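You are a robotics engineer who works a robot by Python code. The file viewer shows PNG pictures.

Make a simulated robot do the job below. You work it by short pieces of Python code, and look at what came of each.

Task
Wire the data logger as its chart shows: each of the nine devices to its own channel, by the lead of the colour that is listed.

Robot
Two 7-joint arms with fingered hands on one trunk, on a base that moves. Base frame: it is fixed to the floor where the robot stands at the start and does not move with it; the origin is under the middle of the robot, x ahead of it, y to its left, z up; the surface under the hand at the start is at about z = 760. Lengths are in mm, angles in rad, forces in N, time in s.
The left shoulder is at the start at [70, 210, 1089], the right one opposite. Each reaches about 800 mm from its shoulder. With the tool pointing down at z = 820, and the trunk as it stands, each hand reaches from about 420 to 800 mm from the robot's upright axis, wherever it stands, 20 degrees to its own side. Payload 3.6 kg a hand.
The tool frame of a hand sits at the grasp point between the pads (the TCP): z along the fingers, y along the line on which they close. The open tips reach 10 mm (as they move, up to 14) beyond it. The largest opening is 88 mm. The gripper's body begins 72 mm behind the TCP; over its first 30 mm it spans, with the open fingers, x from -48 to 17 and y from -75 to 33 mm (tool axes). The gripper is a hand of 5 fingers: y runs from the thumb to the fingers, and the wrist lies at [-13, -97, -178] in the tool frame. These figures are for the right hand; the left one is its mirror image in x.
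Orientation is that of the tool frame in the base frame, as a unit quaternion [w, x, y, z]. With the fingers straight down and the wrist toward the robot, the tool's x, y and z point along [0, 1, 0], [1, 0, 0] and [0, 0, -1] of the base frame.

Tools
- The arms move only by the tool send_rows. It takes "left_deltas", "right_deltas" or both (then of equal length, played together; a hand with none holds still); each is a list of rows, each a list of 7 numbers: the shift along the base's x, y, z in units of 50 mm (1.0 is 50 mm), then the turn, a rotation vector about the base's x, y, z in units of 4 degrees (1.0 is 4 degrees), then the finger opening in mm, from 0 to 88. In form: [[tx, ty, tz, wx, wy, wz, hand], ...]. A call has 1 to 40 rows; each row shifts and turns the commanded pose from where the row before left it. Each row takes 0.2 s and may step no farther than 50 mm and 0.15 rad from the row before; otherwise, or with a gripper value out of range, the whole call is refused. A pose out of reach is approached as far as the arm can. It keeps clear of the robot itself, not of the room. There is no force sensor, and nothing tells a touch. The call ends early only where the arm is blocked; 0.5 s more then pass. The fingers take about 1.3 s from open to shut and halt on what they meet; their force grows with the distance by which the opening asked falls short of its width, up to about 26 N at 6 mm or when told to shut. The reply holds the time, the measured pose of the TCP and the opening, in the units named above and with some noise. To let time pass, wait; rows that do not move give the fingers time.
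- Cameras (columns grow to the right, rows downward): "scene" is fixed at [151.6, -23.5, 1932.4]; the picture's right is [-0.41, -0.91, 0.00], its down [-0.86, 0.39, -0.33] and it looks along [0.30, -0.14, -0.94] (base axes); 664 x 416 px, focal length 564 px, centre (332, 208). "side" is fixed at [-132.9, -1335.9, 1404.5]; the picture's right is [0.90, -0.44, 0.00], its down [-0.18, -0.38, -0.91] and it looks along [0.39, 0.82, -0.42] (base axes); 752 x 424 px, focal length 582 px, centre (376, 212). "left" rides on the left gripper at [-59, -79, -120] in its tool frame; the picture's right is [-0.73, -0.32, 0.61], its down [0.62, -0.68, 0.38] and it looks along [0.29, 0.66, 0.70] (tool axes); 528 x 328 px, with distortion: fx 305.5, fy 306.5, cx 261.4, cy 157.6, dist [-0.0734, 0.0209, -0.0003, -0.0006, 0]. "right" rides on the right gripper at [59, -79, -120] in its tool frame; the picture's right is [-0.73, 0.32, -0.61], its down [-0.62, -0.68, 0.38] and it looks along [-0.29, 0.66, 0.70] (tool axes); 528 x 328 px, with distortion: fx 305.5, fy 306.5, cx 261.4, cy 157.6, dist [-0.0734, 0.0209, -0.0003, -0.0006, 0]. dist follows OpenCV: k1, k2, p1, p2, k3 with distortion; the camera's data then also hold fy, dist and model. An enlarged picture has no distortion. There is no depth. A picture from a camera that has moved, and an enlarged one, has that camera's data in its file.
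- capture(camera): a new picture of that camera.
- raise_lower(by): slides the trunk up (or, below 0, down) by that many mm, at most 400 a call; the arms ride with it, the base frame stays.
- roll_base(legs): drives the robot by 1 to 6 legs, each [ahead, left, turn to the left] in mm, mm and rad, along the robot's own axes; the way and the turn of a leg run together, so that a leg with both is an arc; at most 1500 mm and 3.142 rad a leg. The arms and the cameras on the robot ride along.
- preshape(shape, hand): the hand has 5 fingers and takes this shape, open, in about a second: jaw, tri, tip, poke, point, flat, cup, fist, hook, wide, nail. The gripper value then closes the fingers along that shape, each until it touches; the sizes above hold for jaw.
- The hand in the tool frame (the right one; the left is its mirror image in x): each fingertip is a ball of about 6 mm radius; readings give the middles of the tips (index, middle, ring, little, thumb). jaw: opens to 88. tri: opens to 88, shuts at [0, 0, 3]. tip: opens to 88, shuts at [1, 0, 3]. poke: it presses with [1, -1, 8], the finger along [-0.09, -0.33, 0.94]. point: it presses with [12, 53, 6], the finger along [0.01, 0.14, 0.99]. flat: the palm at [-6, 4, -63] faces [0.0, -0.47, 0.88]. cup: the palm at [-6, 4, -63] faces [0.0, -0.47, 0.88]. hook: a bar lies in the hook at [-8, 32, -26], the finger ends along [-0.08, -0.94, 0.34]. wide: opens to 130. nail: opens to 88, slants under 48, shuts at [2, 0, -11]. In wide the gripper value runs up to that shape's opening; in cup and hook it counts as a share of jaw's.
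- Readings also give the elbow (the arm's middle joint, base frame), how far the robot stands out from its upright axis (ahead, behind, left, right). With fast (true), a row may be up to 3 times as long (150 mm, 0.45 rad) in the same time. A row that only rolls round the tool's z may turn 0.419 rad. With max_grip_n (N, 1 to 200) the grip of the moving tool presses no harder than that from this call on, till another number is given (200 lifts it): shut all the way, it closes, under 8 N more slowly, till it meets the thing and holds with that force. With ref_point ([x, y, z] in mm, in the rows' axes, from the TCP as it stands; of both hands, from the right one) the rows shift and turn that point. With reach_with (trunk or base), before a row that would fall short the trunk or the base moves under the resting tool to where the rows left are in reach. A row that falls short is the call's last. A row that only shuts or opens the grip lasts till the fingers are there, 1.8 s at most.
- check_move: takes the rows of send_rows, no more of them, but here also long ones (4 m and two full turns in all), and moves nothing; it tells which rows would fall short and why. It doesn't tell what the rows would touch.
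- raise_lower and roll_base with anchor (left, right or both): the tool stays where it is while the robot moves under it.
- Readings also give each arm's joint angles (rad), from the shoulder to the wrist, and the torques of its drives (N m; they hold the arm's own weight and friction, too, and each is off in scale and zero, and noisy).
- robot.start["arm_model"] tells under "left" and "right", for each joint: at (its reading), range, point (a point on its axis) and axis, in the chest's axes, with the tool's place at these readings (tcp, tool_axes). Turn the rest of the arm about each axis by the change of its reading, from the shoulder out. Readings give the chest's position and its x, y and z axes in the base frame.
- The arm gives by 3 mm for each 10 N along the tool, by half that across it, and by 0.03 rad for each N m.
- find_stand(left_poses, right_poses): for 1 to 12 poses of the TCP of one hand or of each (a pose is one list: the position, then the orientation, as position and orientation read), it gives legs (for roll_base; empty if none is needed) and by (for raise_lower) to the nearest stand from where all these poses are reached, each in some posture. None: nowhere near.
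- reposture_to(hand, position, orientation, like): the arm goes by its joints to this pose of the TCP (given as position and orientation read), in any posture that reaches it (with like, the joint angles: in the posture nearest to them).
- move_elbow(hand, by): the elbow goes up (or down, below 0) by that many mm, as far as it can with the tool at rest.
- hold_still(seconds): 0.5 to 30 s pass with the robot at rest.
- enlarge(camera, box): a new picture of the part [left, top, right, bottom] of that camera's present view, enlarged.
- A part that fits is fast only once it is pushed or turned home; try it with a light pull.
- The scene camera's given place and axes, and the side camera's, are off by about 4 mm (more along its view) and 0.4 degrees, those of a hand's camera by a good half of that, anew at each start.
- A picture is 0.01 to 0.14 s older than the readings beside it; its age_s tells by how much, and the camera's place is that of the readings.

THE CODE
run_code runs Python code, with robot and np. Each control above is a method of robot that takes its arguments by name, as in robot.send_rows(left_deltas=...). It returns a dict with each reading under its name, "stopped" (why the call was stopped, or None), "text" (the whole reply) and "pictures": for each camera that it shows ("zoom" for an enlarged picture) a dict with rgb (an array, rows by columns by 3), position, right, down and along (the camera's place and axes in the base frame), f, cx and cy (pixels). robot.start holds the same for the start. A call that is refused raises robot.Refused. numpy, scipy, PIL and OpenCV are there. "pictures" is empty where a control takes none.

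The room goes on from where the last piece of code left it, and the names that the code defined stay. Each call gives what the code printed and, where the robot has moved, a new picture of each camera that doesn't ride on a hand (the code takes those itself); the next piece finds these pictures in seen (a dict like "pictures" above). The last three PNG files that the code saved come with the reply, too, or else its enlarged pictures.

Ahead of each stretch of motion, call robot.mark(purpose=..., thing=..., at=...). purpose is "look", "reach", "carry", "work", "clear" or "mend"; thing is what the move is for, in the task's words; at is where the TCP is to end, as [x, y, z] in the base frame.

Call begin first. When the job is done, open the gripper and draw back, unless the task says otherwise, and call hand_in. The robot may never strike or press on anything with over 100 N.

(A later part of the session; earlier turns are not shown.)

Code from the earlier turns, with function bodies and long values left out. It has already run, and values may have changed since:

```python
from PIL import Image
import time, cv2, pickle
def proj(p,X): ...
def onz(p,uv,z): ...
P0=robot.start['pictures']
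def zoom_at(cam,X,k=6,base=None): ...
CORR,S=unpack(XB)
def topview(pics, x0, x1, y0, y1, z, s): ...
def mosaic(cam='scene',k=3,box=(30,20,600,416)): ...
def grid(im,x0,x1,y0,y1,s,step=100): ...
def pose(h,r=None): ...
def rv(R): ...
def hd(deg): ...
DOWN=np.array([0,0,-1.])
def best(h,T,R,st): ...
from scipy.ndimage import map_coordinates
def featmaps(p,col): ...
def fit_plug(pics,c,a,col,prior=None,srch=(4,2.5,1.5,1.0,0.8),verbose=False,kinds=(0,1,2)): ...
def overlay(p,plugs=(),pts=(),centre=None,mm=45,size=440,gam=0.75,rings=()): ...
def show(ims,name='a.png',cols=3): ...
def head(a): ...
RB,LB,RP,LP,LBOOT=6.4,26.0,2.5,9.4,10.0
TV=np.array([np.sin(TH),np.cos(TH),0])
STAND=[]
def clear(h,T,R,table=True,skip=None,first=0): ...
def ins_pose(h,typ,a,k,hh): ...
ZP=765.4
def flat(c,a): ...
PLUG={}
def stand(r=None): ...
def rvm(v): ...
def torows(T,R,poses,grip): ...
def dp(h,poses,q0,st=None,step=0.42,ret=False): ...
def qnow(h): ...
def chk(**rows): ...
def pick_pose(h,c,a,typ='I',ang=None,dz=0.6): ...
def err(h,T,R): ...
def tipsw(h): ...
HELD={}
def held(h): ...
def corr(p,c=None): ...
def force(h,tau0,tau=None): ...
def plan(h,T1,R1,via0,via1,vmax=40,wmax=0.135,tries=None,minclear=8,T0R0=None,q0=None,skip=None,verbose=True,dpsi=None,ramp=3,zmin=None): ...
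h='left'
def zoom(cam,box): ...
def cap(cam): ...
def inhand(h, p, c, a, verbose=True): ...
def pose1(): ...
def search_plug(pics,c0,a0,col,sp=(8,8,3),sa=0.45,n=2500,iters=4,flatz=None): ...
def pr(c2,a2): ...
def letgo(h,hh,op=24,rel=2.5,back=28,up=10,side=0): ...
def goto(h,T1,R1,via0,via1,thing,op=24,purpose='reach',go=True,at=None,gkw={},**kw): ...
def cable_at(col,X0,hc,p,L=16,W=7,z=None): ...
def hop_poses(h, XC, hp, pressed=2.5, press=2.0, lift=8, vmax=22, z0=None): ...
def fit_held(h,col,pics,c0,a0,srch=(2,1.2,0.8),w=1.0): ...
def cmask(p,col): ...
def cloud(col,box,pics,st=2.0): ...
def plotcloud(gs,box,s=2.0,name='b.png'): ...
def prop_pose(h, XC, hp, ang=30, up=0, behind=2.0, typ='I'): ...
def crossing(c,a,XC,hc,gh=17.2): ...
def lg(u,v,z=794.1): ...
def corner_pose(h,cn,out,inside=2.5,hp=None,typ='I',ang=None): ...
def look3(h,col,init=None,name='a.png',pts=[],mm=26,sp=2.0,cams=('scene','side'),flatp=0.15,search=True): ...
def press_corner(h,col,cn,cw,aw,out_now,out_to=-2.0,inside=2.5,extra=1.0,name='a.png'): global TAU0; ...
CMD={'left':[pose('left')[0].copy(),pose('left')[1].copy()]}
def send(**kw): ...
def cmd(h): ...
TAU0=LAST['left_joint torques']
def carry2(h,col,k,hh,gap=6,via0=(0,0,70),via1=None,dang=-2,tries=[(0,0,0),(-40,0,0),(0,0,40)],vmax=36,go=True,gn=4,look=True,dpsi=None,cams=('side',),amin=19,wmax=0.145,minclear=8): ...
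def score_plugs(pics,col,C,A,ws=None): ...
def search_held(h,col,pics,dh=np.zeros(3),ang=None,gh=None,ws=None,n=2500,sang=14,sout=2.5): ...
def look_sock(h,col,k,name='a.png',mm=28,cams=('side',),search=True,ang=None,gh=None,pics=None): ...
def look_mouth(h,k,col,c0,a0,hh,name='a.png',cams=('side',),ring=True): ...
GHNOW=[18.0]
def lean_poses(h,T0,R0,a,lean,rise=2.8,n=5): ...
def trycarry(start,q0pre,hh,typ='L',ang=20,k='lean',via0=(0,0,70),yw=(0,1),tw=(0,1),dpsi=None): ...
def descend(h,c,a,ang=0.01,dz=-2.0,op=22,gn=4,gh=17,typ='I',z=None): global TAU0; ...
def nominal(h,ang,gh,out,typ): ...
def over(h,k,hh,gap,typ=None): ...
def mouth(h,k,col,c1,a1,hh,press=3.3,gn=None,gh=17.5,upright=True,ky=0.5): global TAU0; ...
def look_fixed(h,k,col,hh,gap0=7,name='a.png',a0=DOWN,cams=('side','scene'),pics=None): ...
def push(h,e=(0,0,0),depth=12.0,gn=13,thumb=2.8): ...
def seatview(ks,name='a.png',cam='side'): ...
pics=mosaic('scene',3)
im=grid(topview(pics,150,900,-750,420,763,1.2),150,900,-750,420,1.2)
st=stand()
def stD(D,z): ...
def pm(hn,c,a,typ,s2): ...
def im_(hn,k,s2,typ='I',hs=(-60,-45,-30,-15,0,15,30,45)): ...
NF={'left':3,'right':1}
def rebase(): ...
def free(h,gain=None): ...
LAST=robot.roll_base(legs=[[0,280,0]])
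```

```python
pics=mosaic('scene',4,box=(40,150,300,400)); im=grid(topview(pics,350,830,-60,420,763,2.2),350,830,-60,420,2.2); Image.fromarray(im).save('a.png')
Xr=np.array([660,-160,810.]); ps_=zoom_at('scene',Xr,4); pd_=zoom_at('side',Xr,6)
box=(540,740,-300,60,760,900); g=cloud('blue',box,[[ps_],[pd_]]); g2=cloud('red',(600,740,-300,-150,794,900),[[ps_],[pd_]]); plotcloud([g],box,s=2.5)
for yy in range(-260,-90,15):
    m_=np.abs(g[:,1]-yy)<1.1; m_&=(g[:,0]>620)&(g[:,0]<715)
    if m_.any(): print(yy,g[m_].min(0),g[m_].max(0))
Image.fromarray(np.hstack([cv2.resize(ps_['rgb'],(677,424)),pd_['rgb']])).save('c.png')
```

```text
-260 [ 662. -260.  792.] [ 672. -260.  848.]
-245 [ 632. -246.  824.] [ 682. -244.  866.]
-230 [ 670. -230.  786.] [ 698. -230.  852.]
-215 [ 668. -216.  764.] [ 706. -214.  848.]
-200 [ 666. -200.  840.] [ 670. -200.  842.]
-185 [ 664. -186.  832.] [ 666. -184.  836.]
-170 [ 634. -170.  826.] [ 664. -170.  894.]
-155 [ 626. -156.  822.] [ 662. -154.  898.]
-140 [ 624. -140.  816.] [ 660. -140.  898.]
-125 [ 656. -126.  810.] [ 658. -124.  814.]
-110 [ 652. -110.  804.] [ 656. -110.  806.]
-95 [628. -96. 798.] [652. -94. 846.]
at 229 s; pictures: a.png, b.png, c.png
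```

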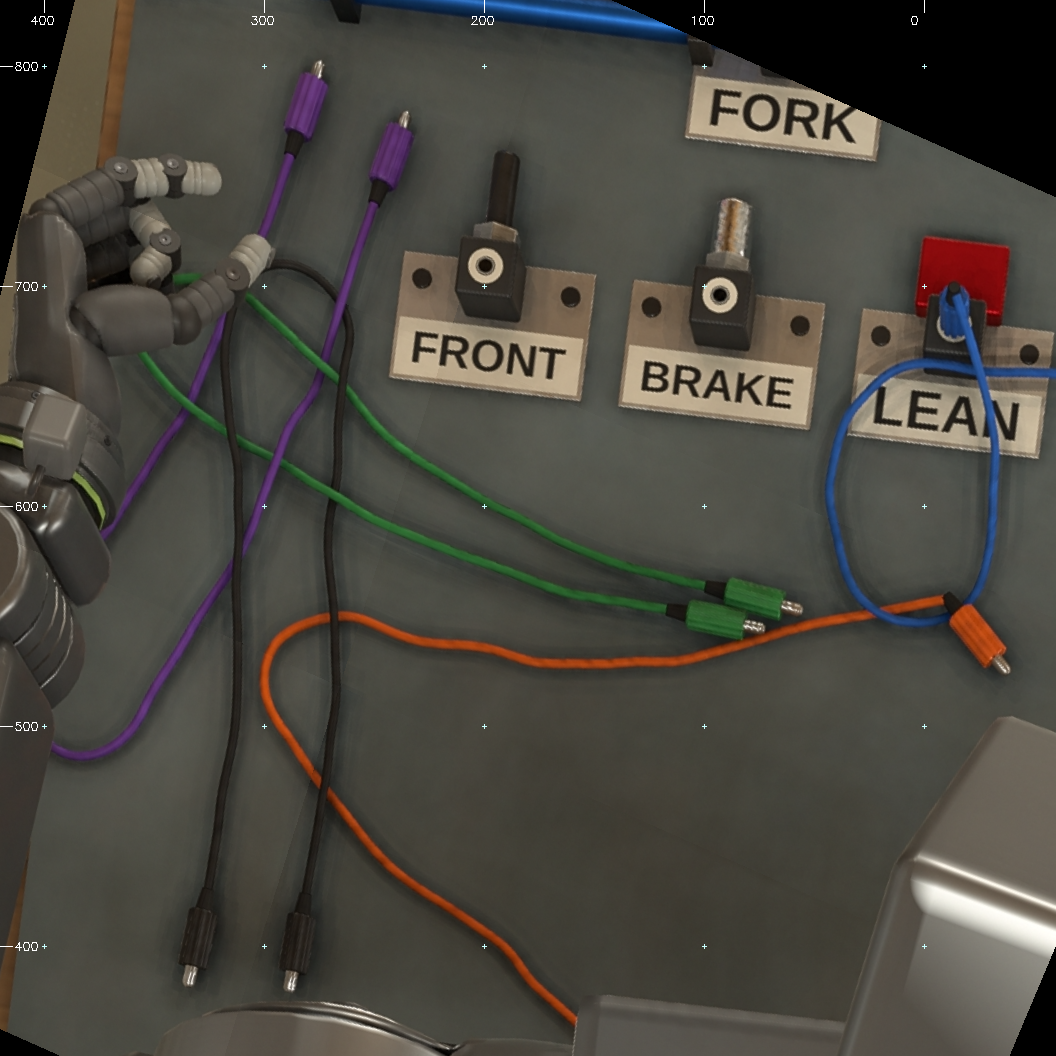

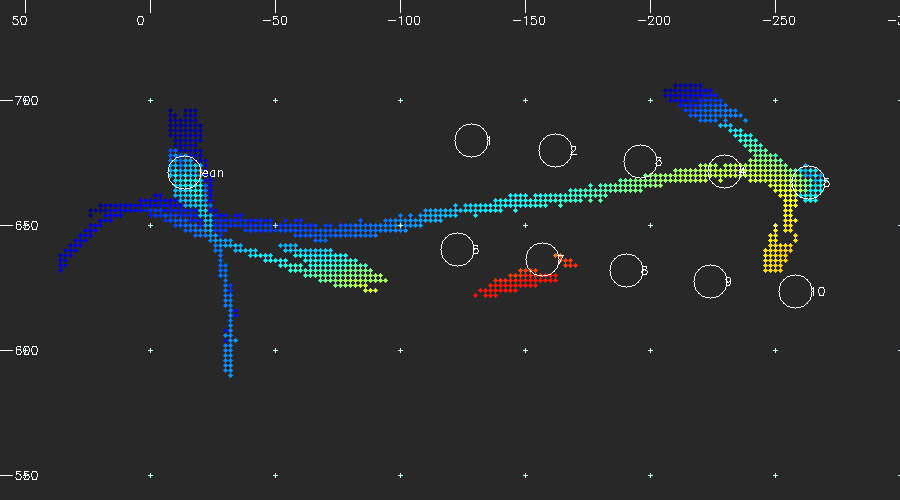

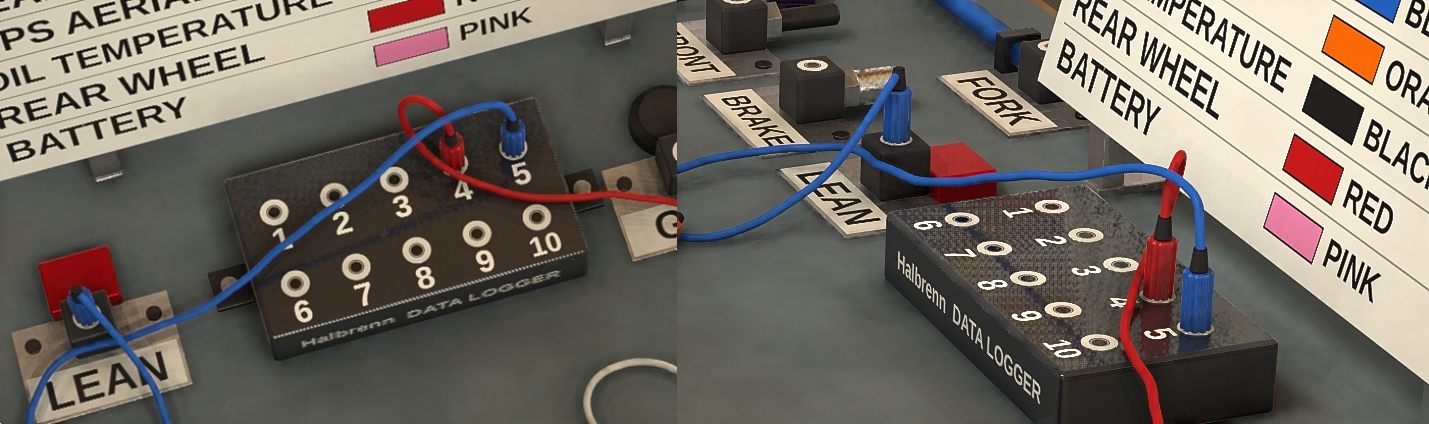

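```python
c,a=PLUG[('black',1)]; pp=[zoom_at('scene',c),zoom_at('side',c,8)]
c,a,info=fit_plug(pp,c,a,'black',prior=lambda c2,a2:[(c2[2]-ZP)/0.3,a2[2]/0.02],srch=(4,3,2,1.2,0.8)); print(c,head(a),info)
show([overlay(p,[(c,a)],mm=40) for p in pp],'a.png')
def fullplan(h,c,a,k,hh,typ='I',lean=33,ah=22,via0=(0,0,40),via1=(0,0,50),cvia0=(0,0,70),tries=None,ctries=[(0,0,0),(0,0,40),(-70,0,0)],start=None,dpsi=None,cdpsi=None,hov=32,z=None):
    Tg,Rg=pick_pose(h,np.r_[c[:2],ZP if z is None else z],a,typ,0.01); Th=Tg+[0,0,hov]; start=start or cmd(h)
    p1=plan(h,Th,Rg,np.array(via0,float),np.array(via1,float),T0R0=start,wmax=0.145,tries=tries,dpsi=dpsi)
    if p1 is None: return None
    lp=lean_poses(h,Tg,Rg,a,lean,rise=1,n=5); pre=p1+[(Tg+[0,0,15],Rg),(Tg,Rg)]+lp; r=dp(h,pre,qnow(h),ret=True)
    if r[0]==-1: print('lean fails',r,len(p1)); return p1
    print('pick q',r[1][len(p1)+1].round(2),'lean q',r[1][-1].round(2)); Tv,Rv=ins_pose(h,typ,ah,k,hh); Tv=Tv+[0,0,16]
    p2=plan(h,Tv,Rv,np.array(cvia0,float),-hd(hh)*20+[0,0,45],T0R0=lp[-1],q0=r[1][-1,:7],wmax=0.145,tries=ctries,vmax=42,dpsi=cdpsi)
    if p2 is None: return p1
    al=p1[1::2]+[p1[-1],(Tg,Rg),lp[2],lp[-1]]+p2[1::2]+[p2[-1],(Tv-[0,0,16],Rv)]
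    print('end clear',clear(h,Tv-[0,0,16],Rv),len(al),chk(**{h+'_deltas':torows(*start,al[:40],10)})); return p1
p1=fullplan(h,c,a,'3',-30)
```

```text
[401.52 283.59 766.43] 169.0786239110445 [17, 14]
left rows 22 dp (0.27, 2.05) clear (41.7, 'table', 7, 19) (0, 0, 0) (0, 1)
pick q [  -0.46    1.46   -0.45    1.85    2.07   -0.73   -1.9   264.13  462.72 1169.      0.66] lean q [   0.52    1.22   -1.29    1.51    2.04   -1.31   -1.5   330.31  430.52 1113.68    0.11]
left rows 17 dp (0.38, 2.11) clear (18.8, 'plug 4', 0, 14) (0, 0, 0) (0, 1)
end clear (9.3, 'logger', 0) 25 every row is in reach
at 229 s; pictures: scene, side, a.png
```

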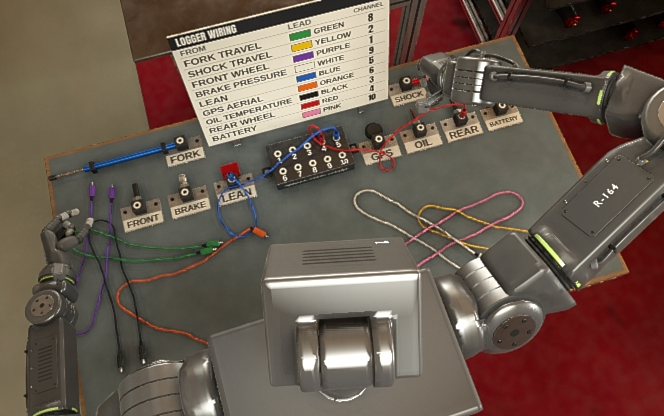

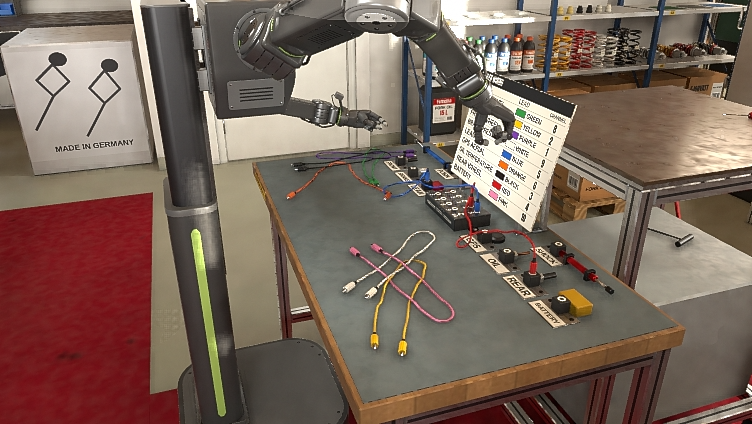

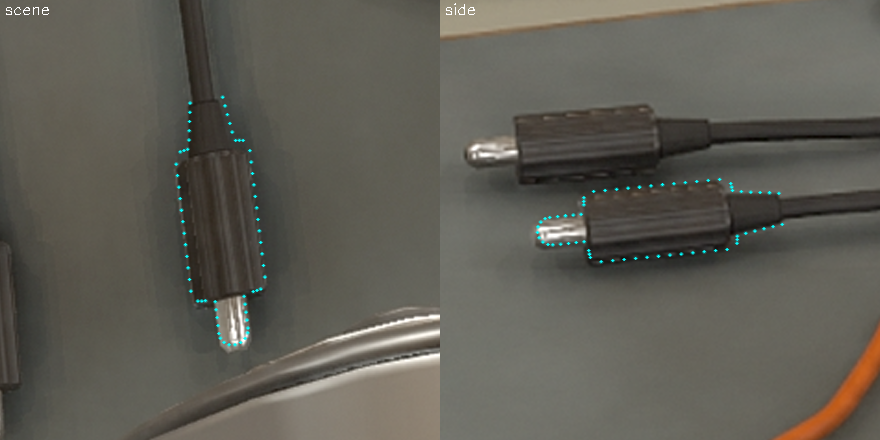

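```python
_featmaps0=featmaps
def featmaps(p,col):
    if col!='black' or ('F',col) in p: return _featmaps0(p,col)
    im=cv2.GaussianBlur(p['rgb'].astype(np.float32)/255,(0,0),0.9); g=im[...,1]*0.7+im[...,2]*0.3; L=np.log(g+0.03)
    f=np.clip((np.log(0.33)-L)/0.75,0,1.25); p[('F',col)]=(f,np.log(im.mean(2)+0.05)); return p[('F',col)]
for p in pp: p.pop(('F','black'),None)
c,a,info=fit_plug(pp,c,a,'black',prior=lambda c2,a2:[(c2[2]-ZP)/0.3,a2[2]/0.02],srch=(2.5,2,1.2,0.8)); print(c,head(a),info)
ims=[overlay(p,[(c,a)],mm=30) for p in pp]
Tg,Rg=pick_pose(h,c,a,'I',0.01)
ok=goto(h,Tg+[0,0,32],Rg,[0,0,30],[0,0,50],'black plug',op=22,at=Tg,wmax=0.145,T0R0=cmd(h)); free(h)
def look_hover(h,col,c,a,cams=('scene','side'),z=None,name='a.png',srch=(3,2,1.2,0.8),search=False):
    z=ZP if z is None else z; ph=zoom_at(h,c,2.5); T,R=pose(h); ph['dpos']=(CMD[h][0]-T)*0.8
    pf=[zoom_at(cm,c,8 if cm=='side' else 6) for cm in cams]; pr=lambda c2,a2:[(c2[2]-z)/0.3,(a2[2]-a[2])/0.03]
    if search: c,a=search_plug([ph]+pf,c,a,col,sp=(5,5,0),sa=0.25,flatz=z)
    ch,ah,ih=fit_plug([ph],c,a,col,prior=lambda c2,a2:[(c2[2]-z)/0.05,(a2[2]-a[2])/0.01],srch=srch); print('hand',ch,'%.1f'%head(ah),ih,'moved',ch-c)
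    cw,aw=c,a
    if pf: cw,aw,iw=fit_plug(pf,c,a,col,prior=pr,srch=srch); print('fixed',cw,'%.1f'%head(aw),iw)
    show([overlay(ph,[(ch,ah)],pts=tipsw(h),mm=40)]+[overlay(p,[(cw,aw)],pts=tipsw(h),mm=40) for p in pf],name); return ch,ah,cw,aw
ch,ah,cw,aw=look_hover(h,'black',c,a); show(ims,'b.png')
```

```text
[400.41 283.95 765.88] 168.83081382353006 [37, 27]
left rows 22 dp (0.41, 2.04) clear (41.1, 'table', 7, 19) (0, 0, 0) (0, 1)
every row is in reach
left t=233.8 pos err [-2.   -0.31 -0.38] rot err deg [0.13 0.21 0.15] open 22.2 q [-0.85  1.18  0.21  1.93  1.77 -1.05 -1.73] m=0.30 chest z 1229.2
reading - commanded [-2.   -0.31 -0.38] [0.13 0.21 0.15]
hand [401.72 284.95 766.49] 171.0 [27] moved [1.32 0.99 0.6 ]
fixed [400.37 283.49 766.04] 167.1 [28, 36]
at 234 s; pictures: scene, side, a.png, b.png
```

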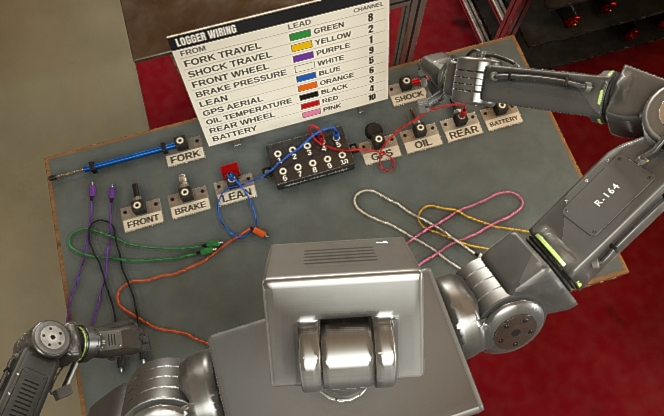

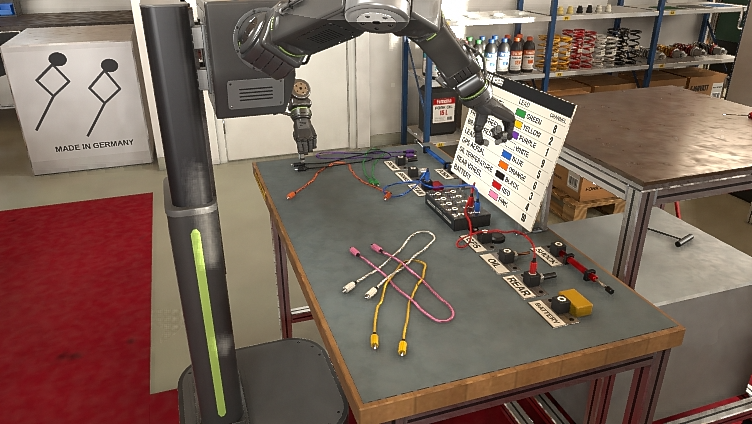

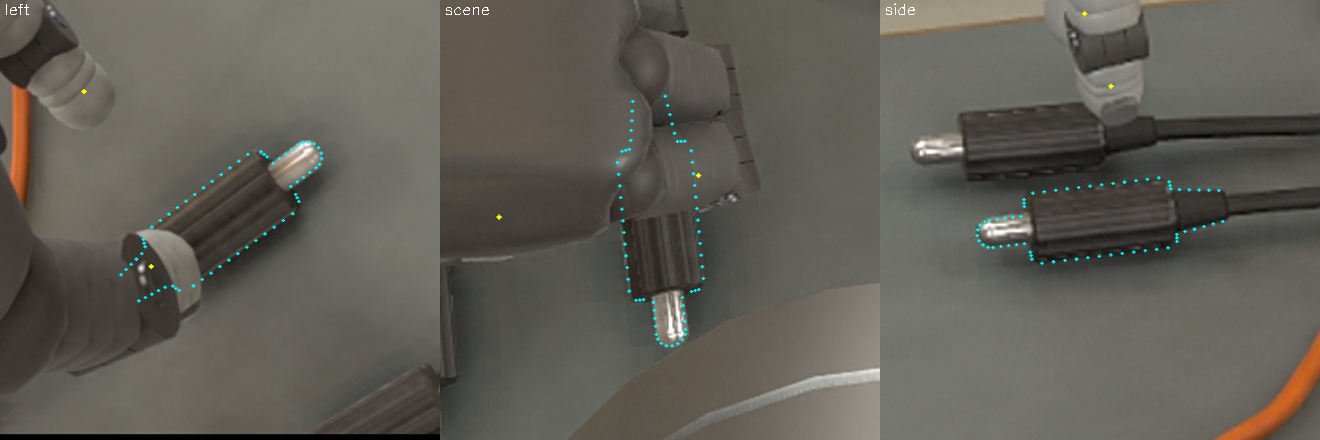

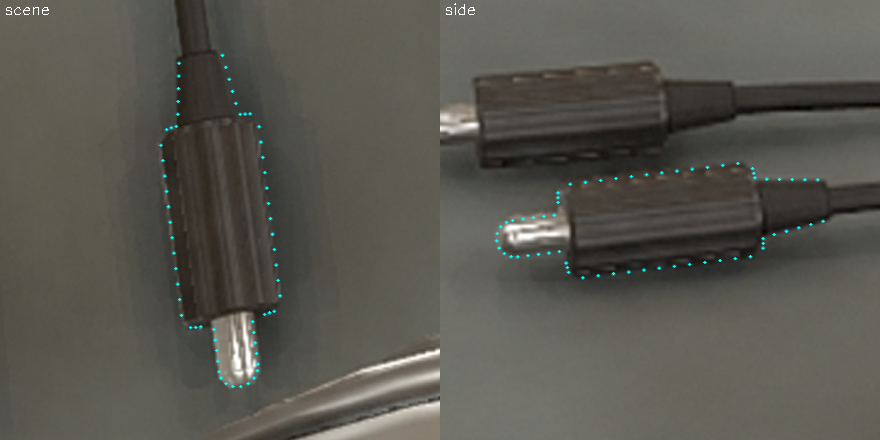

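```python
c=(ch+cw)/2; a=hd(169.3)
descend(h,c,a,op=22,gh=18); pA=zoom_at('side',c,10); hA=zoom_at(h,c,3)
T0,R0=cmd(h); lp=lean_poses(h,T0,R0,a,32,rise=1.2,n=5); rows=torows(T0,R0,lp,0); print(chk(left_deltas=rows))
robot.mark(purpose='carry',thing='black plug to channel 3',at=(S['3']+[0,0,18]).round(0).tolist())
send(left_deltas=rows); err(h,*lp[-1]); print('F',force(h,TAU0),LAST[h+'_fingertips'][0],LAST[h+'_fingertips'][4])
pB=zoom_at('side',c,10); hB=zoom_at(h,c,3)
c5,a5,info=fit_plug([pB],c,a,'black',prior=lambda c2,a2:[(c2[1]-c[1])/0.5,(head(a2)%360-head(a)%360)/3],srch=(2.5,2,1.2,0.8)); print(c5,head(a5),np.degrees(np.arcsin(a5[2])),info)
v=c5-hB['position']; v/=np.linalg.norm(v); c6,a6,i2=fit_plug([hB],c5,a5,'black',prior=lambda c2,a2:[((c2-c5)@v)/0.3,((a2-a5)@v)/0.01],srch=(3,2,1.2,0.8)); ct,at,out,_=inhand(h,hB,c6,a6)
show([overlay(pA,[],centre=c,mm=25),overlay(pB,[(c5,a5)],centre=c,mm=25,pts=tipsw(h)),overlay(hB,[(c6,a6)],mm=25,pts=tipsw(h))],'a.png')
```

```text
left t=236.4 pos err [-1.61 -2.53  2.21] rot err deg [ 0.03  0.33 -0.32] open 6.8 q [-0.68  1.16  0.01  1.84  1.76 -1.03 -1.78] m=0.38 chest z 1226.5
F [-0.11  3.46 -4.95] [0.2, 9.7, 3.6] [0.5, -10.9, 2.0]
every row is in reach
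left t=238.0 pos err [ 1.56 -2.7   2.09] rot err deg [-0.26 -0.28 -0.09] open 7.2 q [ 0.2   1.16 -0.85  1.5   1.89 -1.42 -1.47] m=-0.00 chest z 1226.4
F [ 1.51  5.92 -3.1 ] [-0.6, 8.8, 4.2] [-1.5, -12.3, 2.9]
[402.45 284.23 767.1 ] 167.32656112892522 3.0169735242177715 [22]
in hand: outward 4.1, pinch above front 17.8, angle 26.5, tips apart 21.2, reading error [0.6  1.22 2.35]
at 239 s; pictures: scene, side, a.png
```

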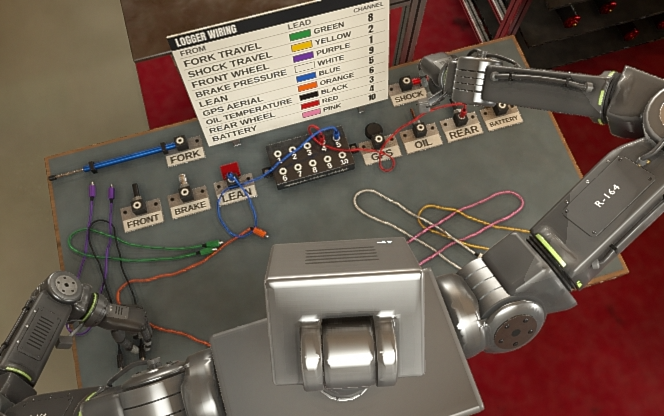

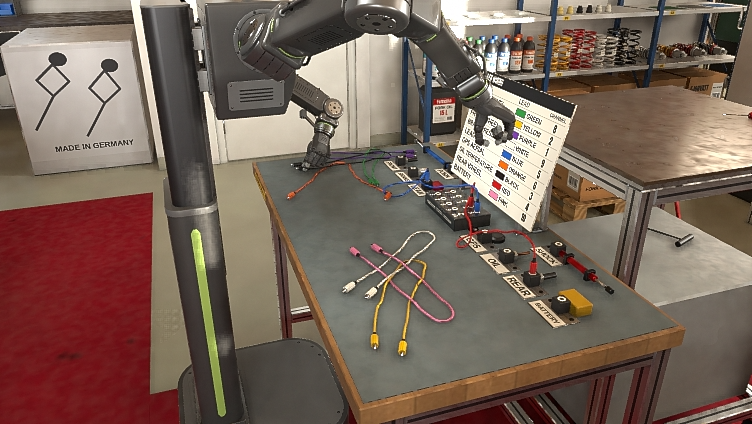

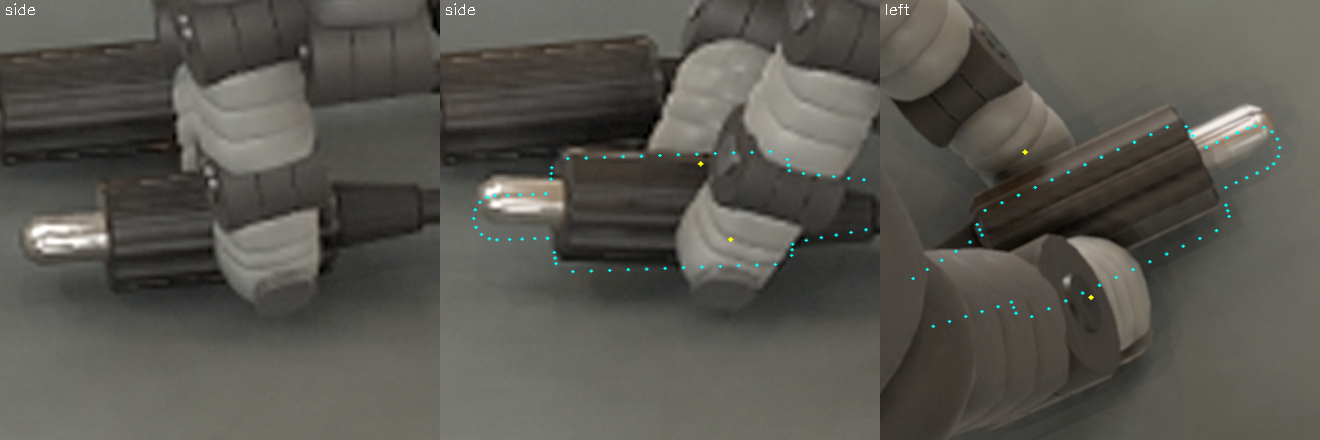

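```python
def look_held2(h,col,pics=None,cams=('side',),name='a.png',sang=8,mm=25):
    c,a=held(h); pics=pics or [zoom_at(h,c,3)]+[zoom_at(cm,c,8 if cm=='side' else 6) for cm in cams]; T,R=pose(h); f=np.array(LAST[h+'_fingertips']); m=T+R@((f[0]+f[4])/2); y=R[:,1]
    c,a,X=search_held(h,col,pics[:1],sang=sang,sout=1.2); c0,a0=c.copy(),a.copy()
    def pr(c2,a2):
        G=c2-a2*((c2-m)@a2); return [((G-m)@y)/0.3,(a2@y)/0.03,*((c2-c0)/2.5),*((a2-a0)/0.15)]
    c1,a1,info=fit_plug(pics[:1],c,a,col,prior=pr,srch=(2,1.5,1.2,0.8)); ct,at,out,_=inhand(h,pics[0],c1,a1); HELD[h]=(ct,at); print(X.round(1),info,'pitch %.1f'%np.degrees(np.arcsin(a1[2])))
    show([overlay(p,[(c1,a1)],pts=tipsw(h),mm=mm) for p in pics],name); return c1,a1,out
nominal(h,22,18.5,0.5,'I'); cw,aw,out=look_held2(h,'black',pics=[hB,pB])
ps=carry2(h,'black','3',-30,gap=8,via0=(10,0,80),via1=(-5,10,60),dang=0,amin=21,go=False,vmax=40,tries=[(0,0,0),(-60,0,0),(0,0,30)])
```

```text
in hand: outward 3.2, pinch above front 17.5, angle 34.8, tips apart 21.2, reading error [0.05 0.1  0.19]
[30.5 -3.1 18.4  0.7 -0.8] [18] pitch -3.1
left rows 17 dp (0.3, 2.65) clear (20.3, 'plug 4', 0, 14) (0, 0, 0) (0, 1)
every row is in reach end clear (11.2, 'plug 4', 0)
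[[ 410.  282.  779.]
 [ 420.  268.  799.]
 [ 437.  238.  818.]
 [ 456.  206.  831.]
 [ 474.  173.  840.]
 [ 492.  139.  848.]
 [ 511.  105.  854.]
 [ 529.   71.  859.]
 [ 548.   36.  863.]
 [ 566.    2.  865.]
 [ 584.  -33.  867.]
 [ 603.  -67.  868.]
 [ 621. -102.  867.]
 [ 639. -136.  863.]
 [ 657. -170.  855.]
 [ 668. -190.  842.]
 [ 670. -195.  832.]]
at 239 s; pictures: scene, side, a.png
```

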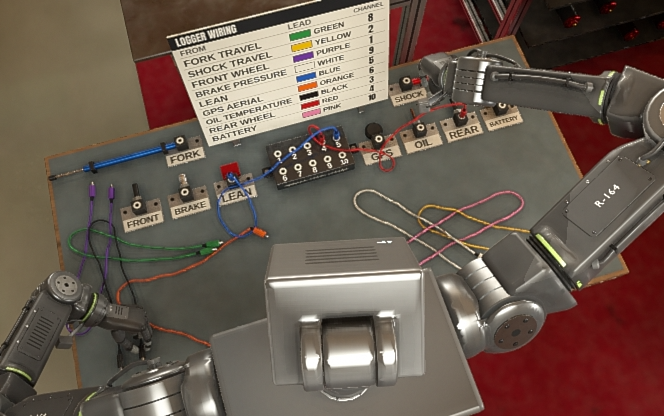

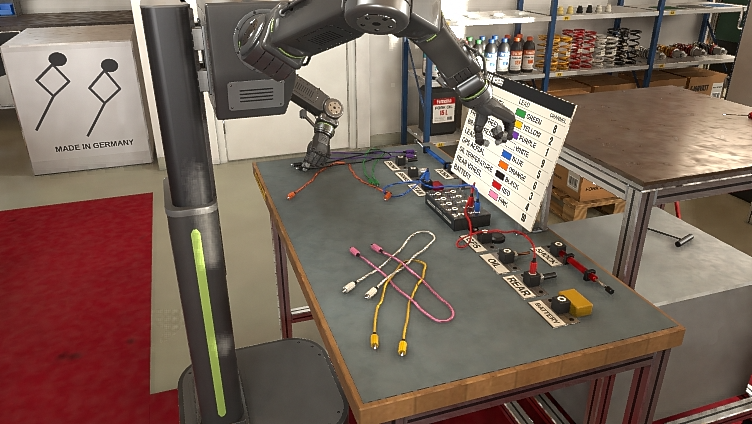

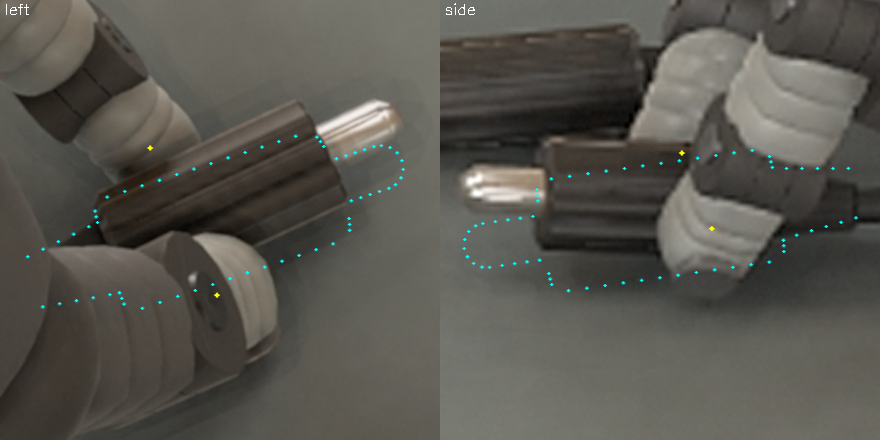

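```python
_score_plugs0=score_plugs
def score_edges(pics,col,C,A,ws=None):
    sc=np.zeros(len(C))
    for i,p in enumerate(pics):
        q=corr(p); Lg=featmaps(p,col)[1]; w=1 if ws is None else ws[i]; pol={'black':1,'white':-1}.get(col,0)
        v=C-q['position']; v/=np.linalg.norm(v,axis=1)[:,None]; n_=np.cross(A,v); n_/=np.linalg.norm(n_,axis=1)[:,None]+1e-9
        u_=np.cross(n_,A); u_*=np.sign((u_*v).sum(1)*(A*v).sum(1)+1e-9)[:,None]*-1   # side of the rim that sticks out furthest in the picture
        def val(P):
            uv=proj(q,P); return map_coordinates(Lg,[uv[...,1],uv[...,0]],order=1,mode='nearest')
        def edge(P,N,pl,k=0.22):
            dlt=val(P+N*0.55)-val(P-N*0.55); return np.tanh((np.abs(dlt) if pl==0 else dlt*pl)/k).clip(-0.3,1).sum(1)
        s_=np.zeros(len(C)); ts=np.linspace(-11,11.5,10); ax=C[:,None]+A[:,None]*ts[None,:,None]; tp=np.array([15.,17,19]); px=C[:,None]+A[:,None]*tp[None,:,None]
        for s in (1,-1):
            s_+=edge(ax+s*n_[:,None]*6.3,s*n_[:,None],pol)+1.3*edge(px+s*n_[:,None]*2.5,s*n_[:,None],0)
            for r_ in (3.6,5.2):
                P=C+A*(LB/2)+s*n_*r_+u_*np.sqrt(6.2**2-r_**2); s_+=1.5*edge(P[:,None],A[:,None],pol)
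        Ap=A-v*(A*v).sum(1)[:,None]; Ap/=np.linalg.norm(Ap,axis=1)[:,None]; ctr=C+A*(LB/2+LP-2.5)
        for an in (-0.7,0,0.7):
            N=Ap*np.cos(an)+n_*np.sin(an); s_+=1.3*edge((ctr+N*2.5)[:,None],N[:,None],0)
        sc+=w*s_
    return sc
def score_plugs(pics,col,C,A,ws=None):
    if col in ('black','white'): return score_edges(pics,col,C,A,ws)
    return _score_plugs0(pics,col,C,A,ws)*0.7+0.4*score_edges(pics,col,C,A,ws)
_fit_plug0=fit_plug
def featmaps(p,col):
    if col not in('black',) or ('F',col) in p: return _featmaps0(p,col)
    im=cv2.GaussianBlur(p['rgb'].astype(np.float32)/255,(0,0),0.9); L=np.log(im.mean(2)+0.05)
    p[('F',col)]=(-L*1.3,L); return p[('F',col)]
for p in (hB,pB): p.pop(('F','black'),None)
nominal(h,22,18.5,0.5,'I'); cw,aw,out=look_held2(h,'black',pics=[hB,pB])
```

```text
in hand: outward -0.2, pinch above front 18.1, angle 21.4, tips apart 21.2, reading error [-0.1  -0.2  -0.37]
[ 9.1 -8.5 17.8 -1.6  0.3] [27] pitch 10.2
at 239 s; pictures: a.png
```

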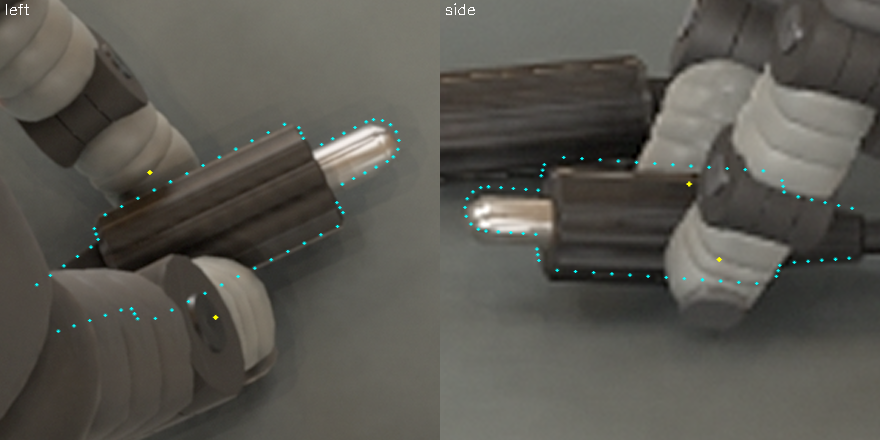

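```python
r=carry2(h,'black','3',-30,gap=7,via0=(10,0,80),via1=(22,6,85),dang=0,amin=21,vmax=42,tries=[(0,0,0),(-60,0,0),(0,0,30)],gn=4,cams=('side','scene'))
if isinstance(r,tuple): c1,a1=r
```

```text
left rows 17 dp (0.27, 2.75) clear (15.9, 'plug 4', 0, 14) (0, 0, 0) (0, 1)
every row is in reach end clear (9.1, 'plug 4', 0)
left t=243.4 pos err [-0.27 -0.29 -2.2 ] rot err deg [ 0.04  0.31 -0.37] open 6.8 q [ 0.61  0.28 -1.14  1.29  1.67 -0.22 -2.4 ] m=0.61 chest z 1226.2
reading - commanded [-0.27 -0.29 -2.2 ] [ 0.04  0.31 -0.37]
[-0.6, 8.8, 4.2] [-0.7, -11.7, 2.1]
in hand: outward 2.1, pinch above front 18.0, angle 13.5, tips apart 20.6, reading error [-0.56  0.96 -0.02]
search [13.7  7.4 18.2  0.9 -0.6] ring (array([-0.14,  0.1 ]), 0.47) [32, 35] tip - socket [-4.11 -1.23  5.47] tilt 10.4 [-0.18 -0.02 -0.98] skew 7.0
at 245 s; pictures: scene, side, a.png
```

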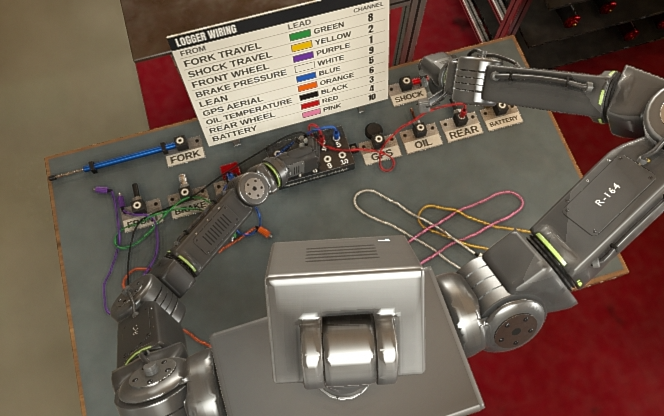

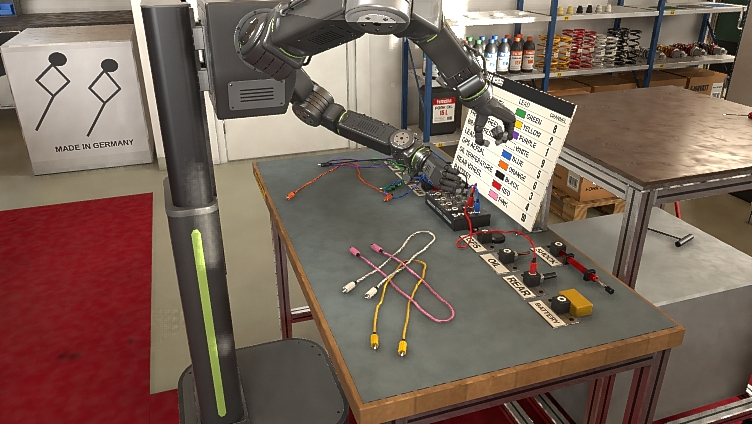

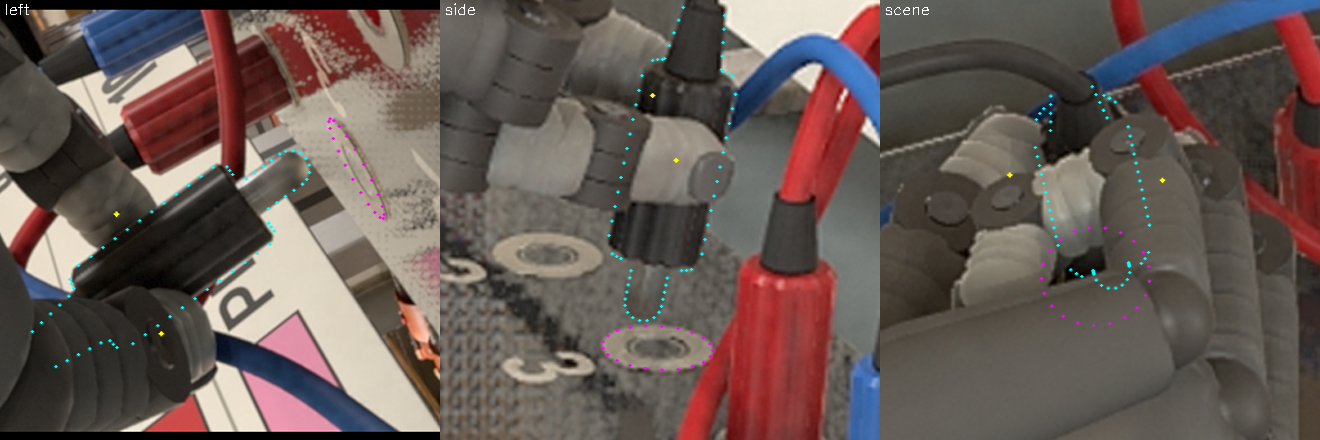

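```python
hh=-30; d=hd(hh); y=np.cross([0,0,1],d); GHNOW[0]=18
mouth(h,'3','black',c1,a1,hh,ky=0.7)
c2,a2=look_mouth(h,'3','black',S['3']+[0,0,20],DOWN,hh,ring=False)
```

```text
moved [ -0.45   1.31 -10.33] F [ 2.24 -3.96 -5.38] [-0.6, 8.8, 4.2] [0.6, -11.9, 1.5]
 [29, 29] gap 7.9 tip off (d,left) 0.1 1.1 lean (d,left) deg [1.6 0.2]
in hand: outward 2.1, pinch above front 17.2, angle 20.1, tips apart 20.9, reading error [-0.9   1.53 -0.05]
at 247 s; pictures: scene, side, a.png
```

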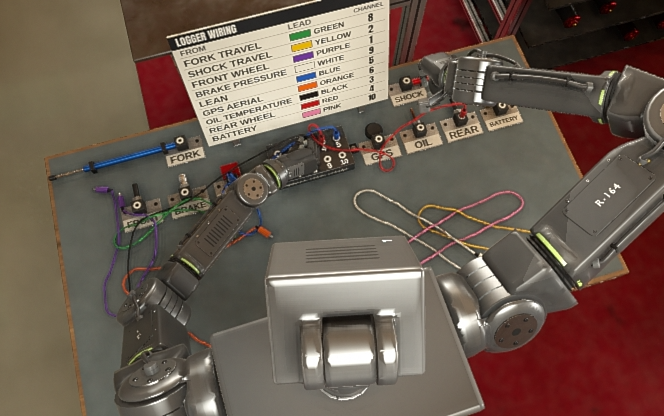

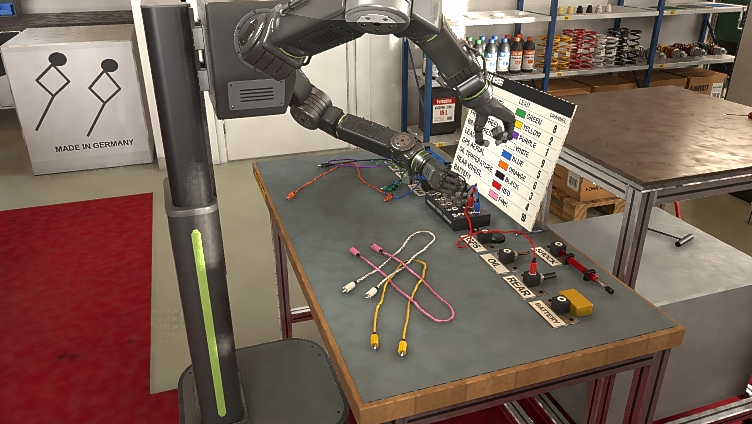

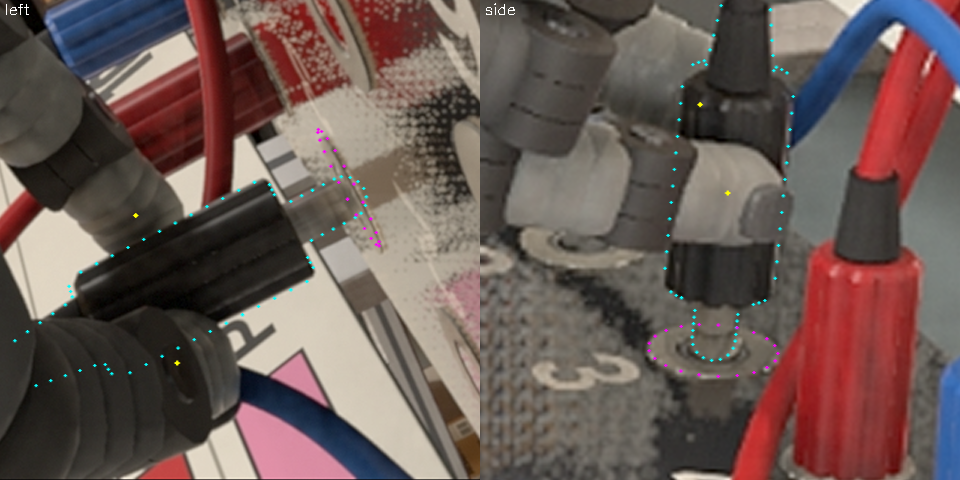

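```python
push(h,-d*0.4,13.5,gn=13,thumb=2.5)
c2,a2=look_mouth(h,'3','black',S['3']+[0,0,14],DOWN,hh,ring=False)
```

```text
F [  4.74  -4.26 -15.71] [-0.6, 8.8, 4.2] [3.0, -10.0, 1.7] reading - commanded [-1.25 -1.26  4.67]
 [35, 20] gap 0.6 tip off (d,left) 0.5 0.4 lean (d,left) deg [-2.4  1.4]
in hand: outward 2.0, pinch above front 16.3, angle 23.7, tips apart 19.3, reading error [-0.58  1.   -0.06]
at 249 s; pictures: scene, side, a.png
```

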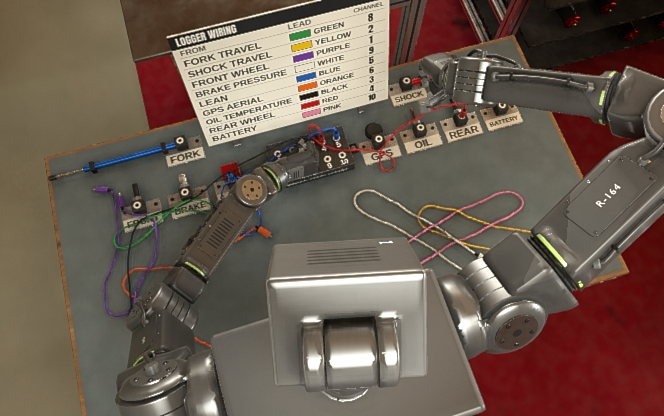

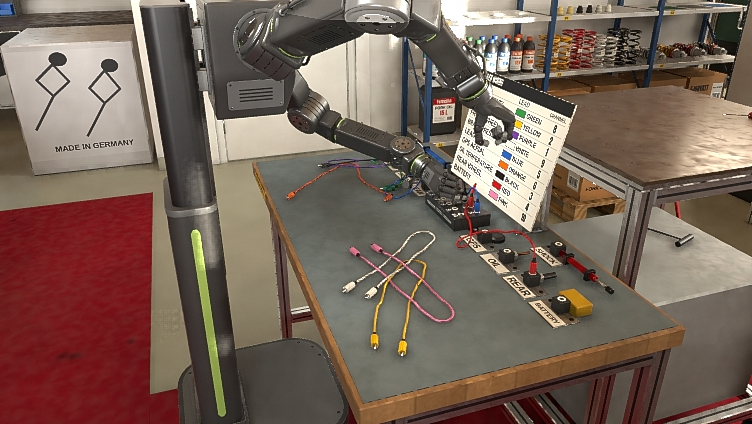

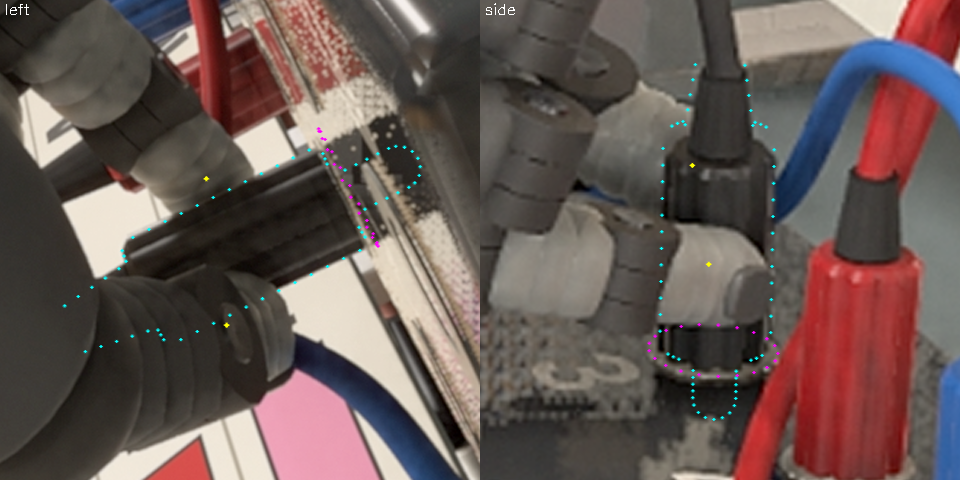

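```python
STAND.append('3'); seatview(['3','4'],name='b.png')
p=zoom('side',[290,135,440,220]); c0=onz(corr(P0['side']),np.array([323,163.]),ZP); print(c0)
p2=zoom('scene',[60,160,280,380]); show([p['rgb'],cv2.resize(p2['rgb'],(int(p2['rgb'].shape[1]*424/p2['rgb'].shape[0]),424))],'a.png')
```

```text
[478.33 304.55 766.49]
at 249 s; pictures: b.png, a.png
```

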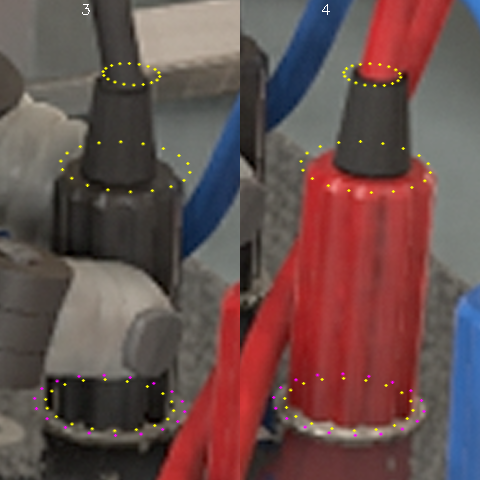

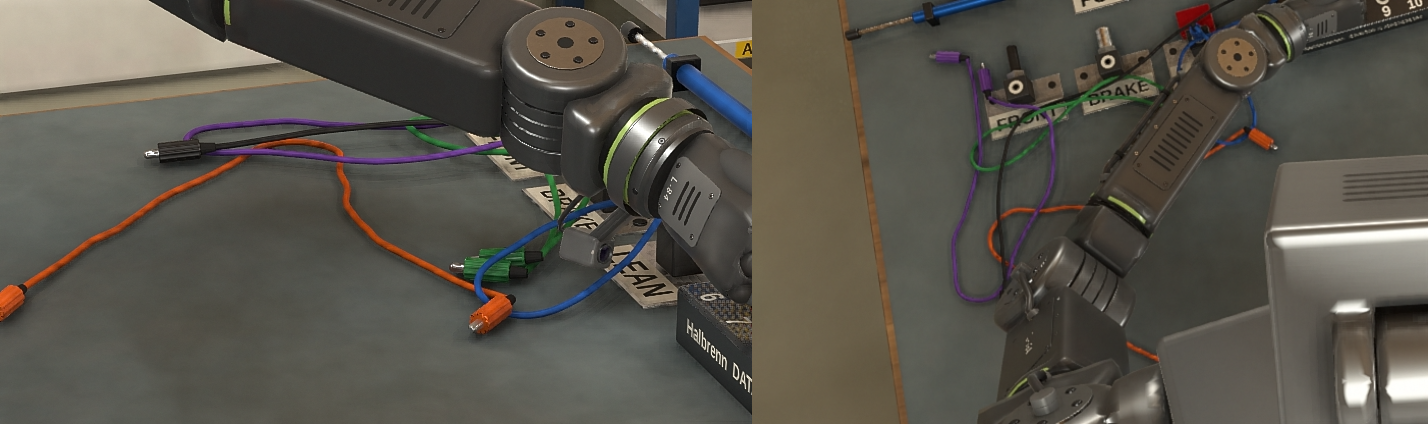

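```python
def px2w(p,uv,z=None): return onz(corr(p),np.array(uv,float),ZP if z is None else z)
A_=px2w(p,(200,148)); B_=px2w(p,(158,155)); c=(A_+B_)/2; a=(B_-A_)/np.linalg.norm(B_-A_); print(c,head(a))
pz=zoom_at('side',c,8); c,a,info=fit_plug([pz],c,a,'black',prior=lambda c2,a2:[(c2[2]-ZP)/0.1,a2[2]/0.01],srch=(2.5,2,1.2,0.8)); print(c,head(a),info); PLUG[('black',0)]=(c,a)
show([overlay(pz,[(c,a)],mm=45)],'a.png')
st=stand()
for D in (-270,-200,-130,0,100):
    for z in (1150,1227):
        s2=stD(D,z); print(D,z,'|',' | '.join('%s %s pick %.2f oil %.2f@%d'%(hn,typ,pm(hn,c,a,typ,s2),*im_(hn,'oil',s2,typ,hs=(-75,-60,-45,-30,-15,0,15,30,45))) for hn in ('left','right') for typ in 'IL'))
```

```text
[477.55 280.93 766.49] 179.9378136286788
[478.5  281.94 766.48] 172.32446341223724 [48]
-270 1150 | left I pick -1.00 oil 0.87@-30 | left L pick 0.52 oil 0.31@-60 | right I pick -1.00 oil 0.91@30 | right L pick -1.00 oil 0.52@45
-270 1227 | left I pick -1.00 oil 0.78@-30 | left L pick 0.52 oil 0.57@-60 | right I pick -1.00 oil 1.05@15 | right L pick -1.00 oil 0.70@45
-200 1150 | left I pick -1.00 oil 0.67@-45 | left L pick 0.37 oil 0.35@-60 | right I pick -1.00 oil 0.83@15 | right L pick -1.00 oil 0.62@45
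-200 1227 | left I pick -1.00 oil 0.57@-30 | left L pick 0.37 oil 0.40@-60 | right I pick -1.00 oil 0.98@15 | right L pick -1.00 oil 0.82@45
-130 1150 | left I pick -1.00 oil 0.46@-45 | left L pick 0.22 oil 0.25@-60 | right I pick -1.00 oil 0.90@15 | right L pick -1.00 oil 0.65@45
-130 1227 | left I pick -1.00 oil 0.34@-30 | left L pick 0.22 oil 0.13@-60 | right I pick -1.00 oil 1.00@0 | right L pick -1.00 oil 0.93@45
0 1150 | left I pick 0.15 oil -1.00@45 | left L pick -1.00 oil -1.00@30 | right I pick -1.00 oil 0.86@0 | right L pick -1.00 oil 0.86@45
0 1227 | left I pick 0.20 oil -1.00@45 | left L pick 0.02 oil -1.00@30 | right I pick -1.00 oil 1.08@-15 | right L pick -1.00 oil 1.15@45
100 1150 | left I pick 0.34 oil -1.00@45 | left L pick -1.00 oil -1.00@30 | right I pick 0.13 oil 0.92@-30 | right L pick -1.00 oil 1.09@45
100 1227 | left I pick 0.38 oil -1.00@45 | left L pick 0.01 oil -1.00@30 | right I pick -1.00 oil 1.13@-30 | right L pick -1.00 oil 1.15@30
at 249 s; pictures: a.png
```

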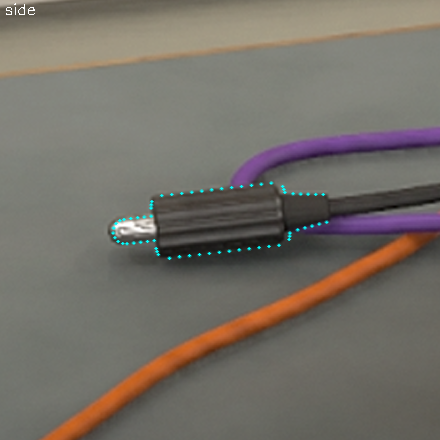

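```python
letgo(h,-30,op=19,rel=4,back=30,up=12,side=-3); free(h)
Tg,Rg=pick_pose(h,c,a,'I',0.01)
ok=goto(h,Tg+[0,0,32],Rg,-hd(-30)*60+[0,0,70],[0,0,60],'second black plug',op=22,at=Tg,wmax=0.145,vmax=45,T0R0=cmd(h)); free(h)
ch,ah,cw,aw=look_hover(h,'black',c,a); seatview(['3','4','5','lean'],name='b.png')
```

```text
reading - commanded [ 0.63 -2.26  0.17] [ 0.3  -0.13 -0.14]
left rows 15 dp (0.34, 1.84) clear (40.6, 'logger', 0, 0) (0, 0, 0) (0, 1)
every row is in reach
left t=254.3 pos err [-2.41  2.1   2.82] rot err deg [0.01 0.22 0.34] open 22.1 q [-0.04  1.4  -0.62  1.74  2.04 -0.92 -1.75] m=0.50 chest z 1227.7
reading - commanded [-1.94  0.4   2.94] [0.01 0.25 0.07]
hand [477.9  280.94 766.49] 164.0 [31] moved [-0.6  -1.01  0.  ]
fixed [477.59 281.06 766.88] 161.6 [28, 50]
at 254 s; pictures: scene, side, a.png, b.png
```

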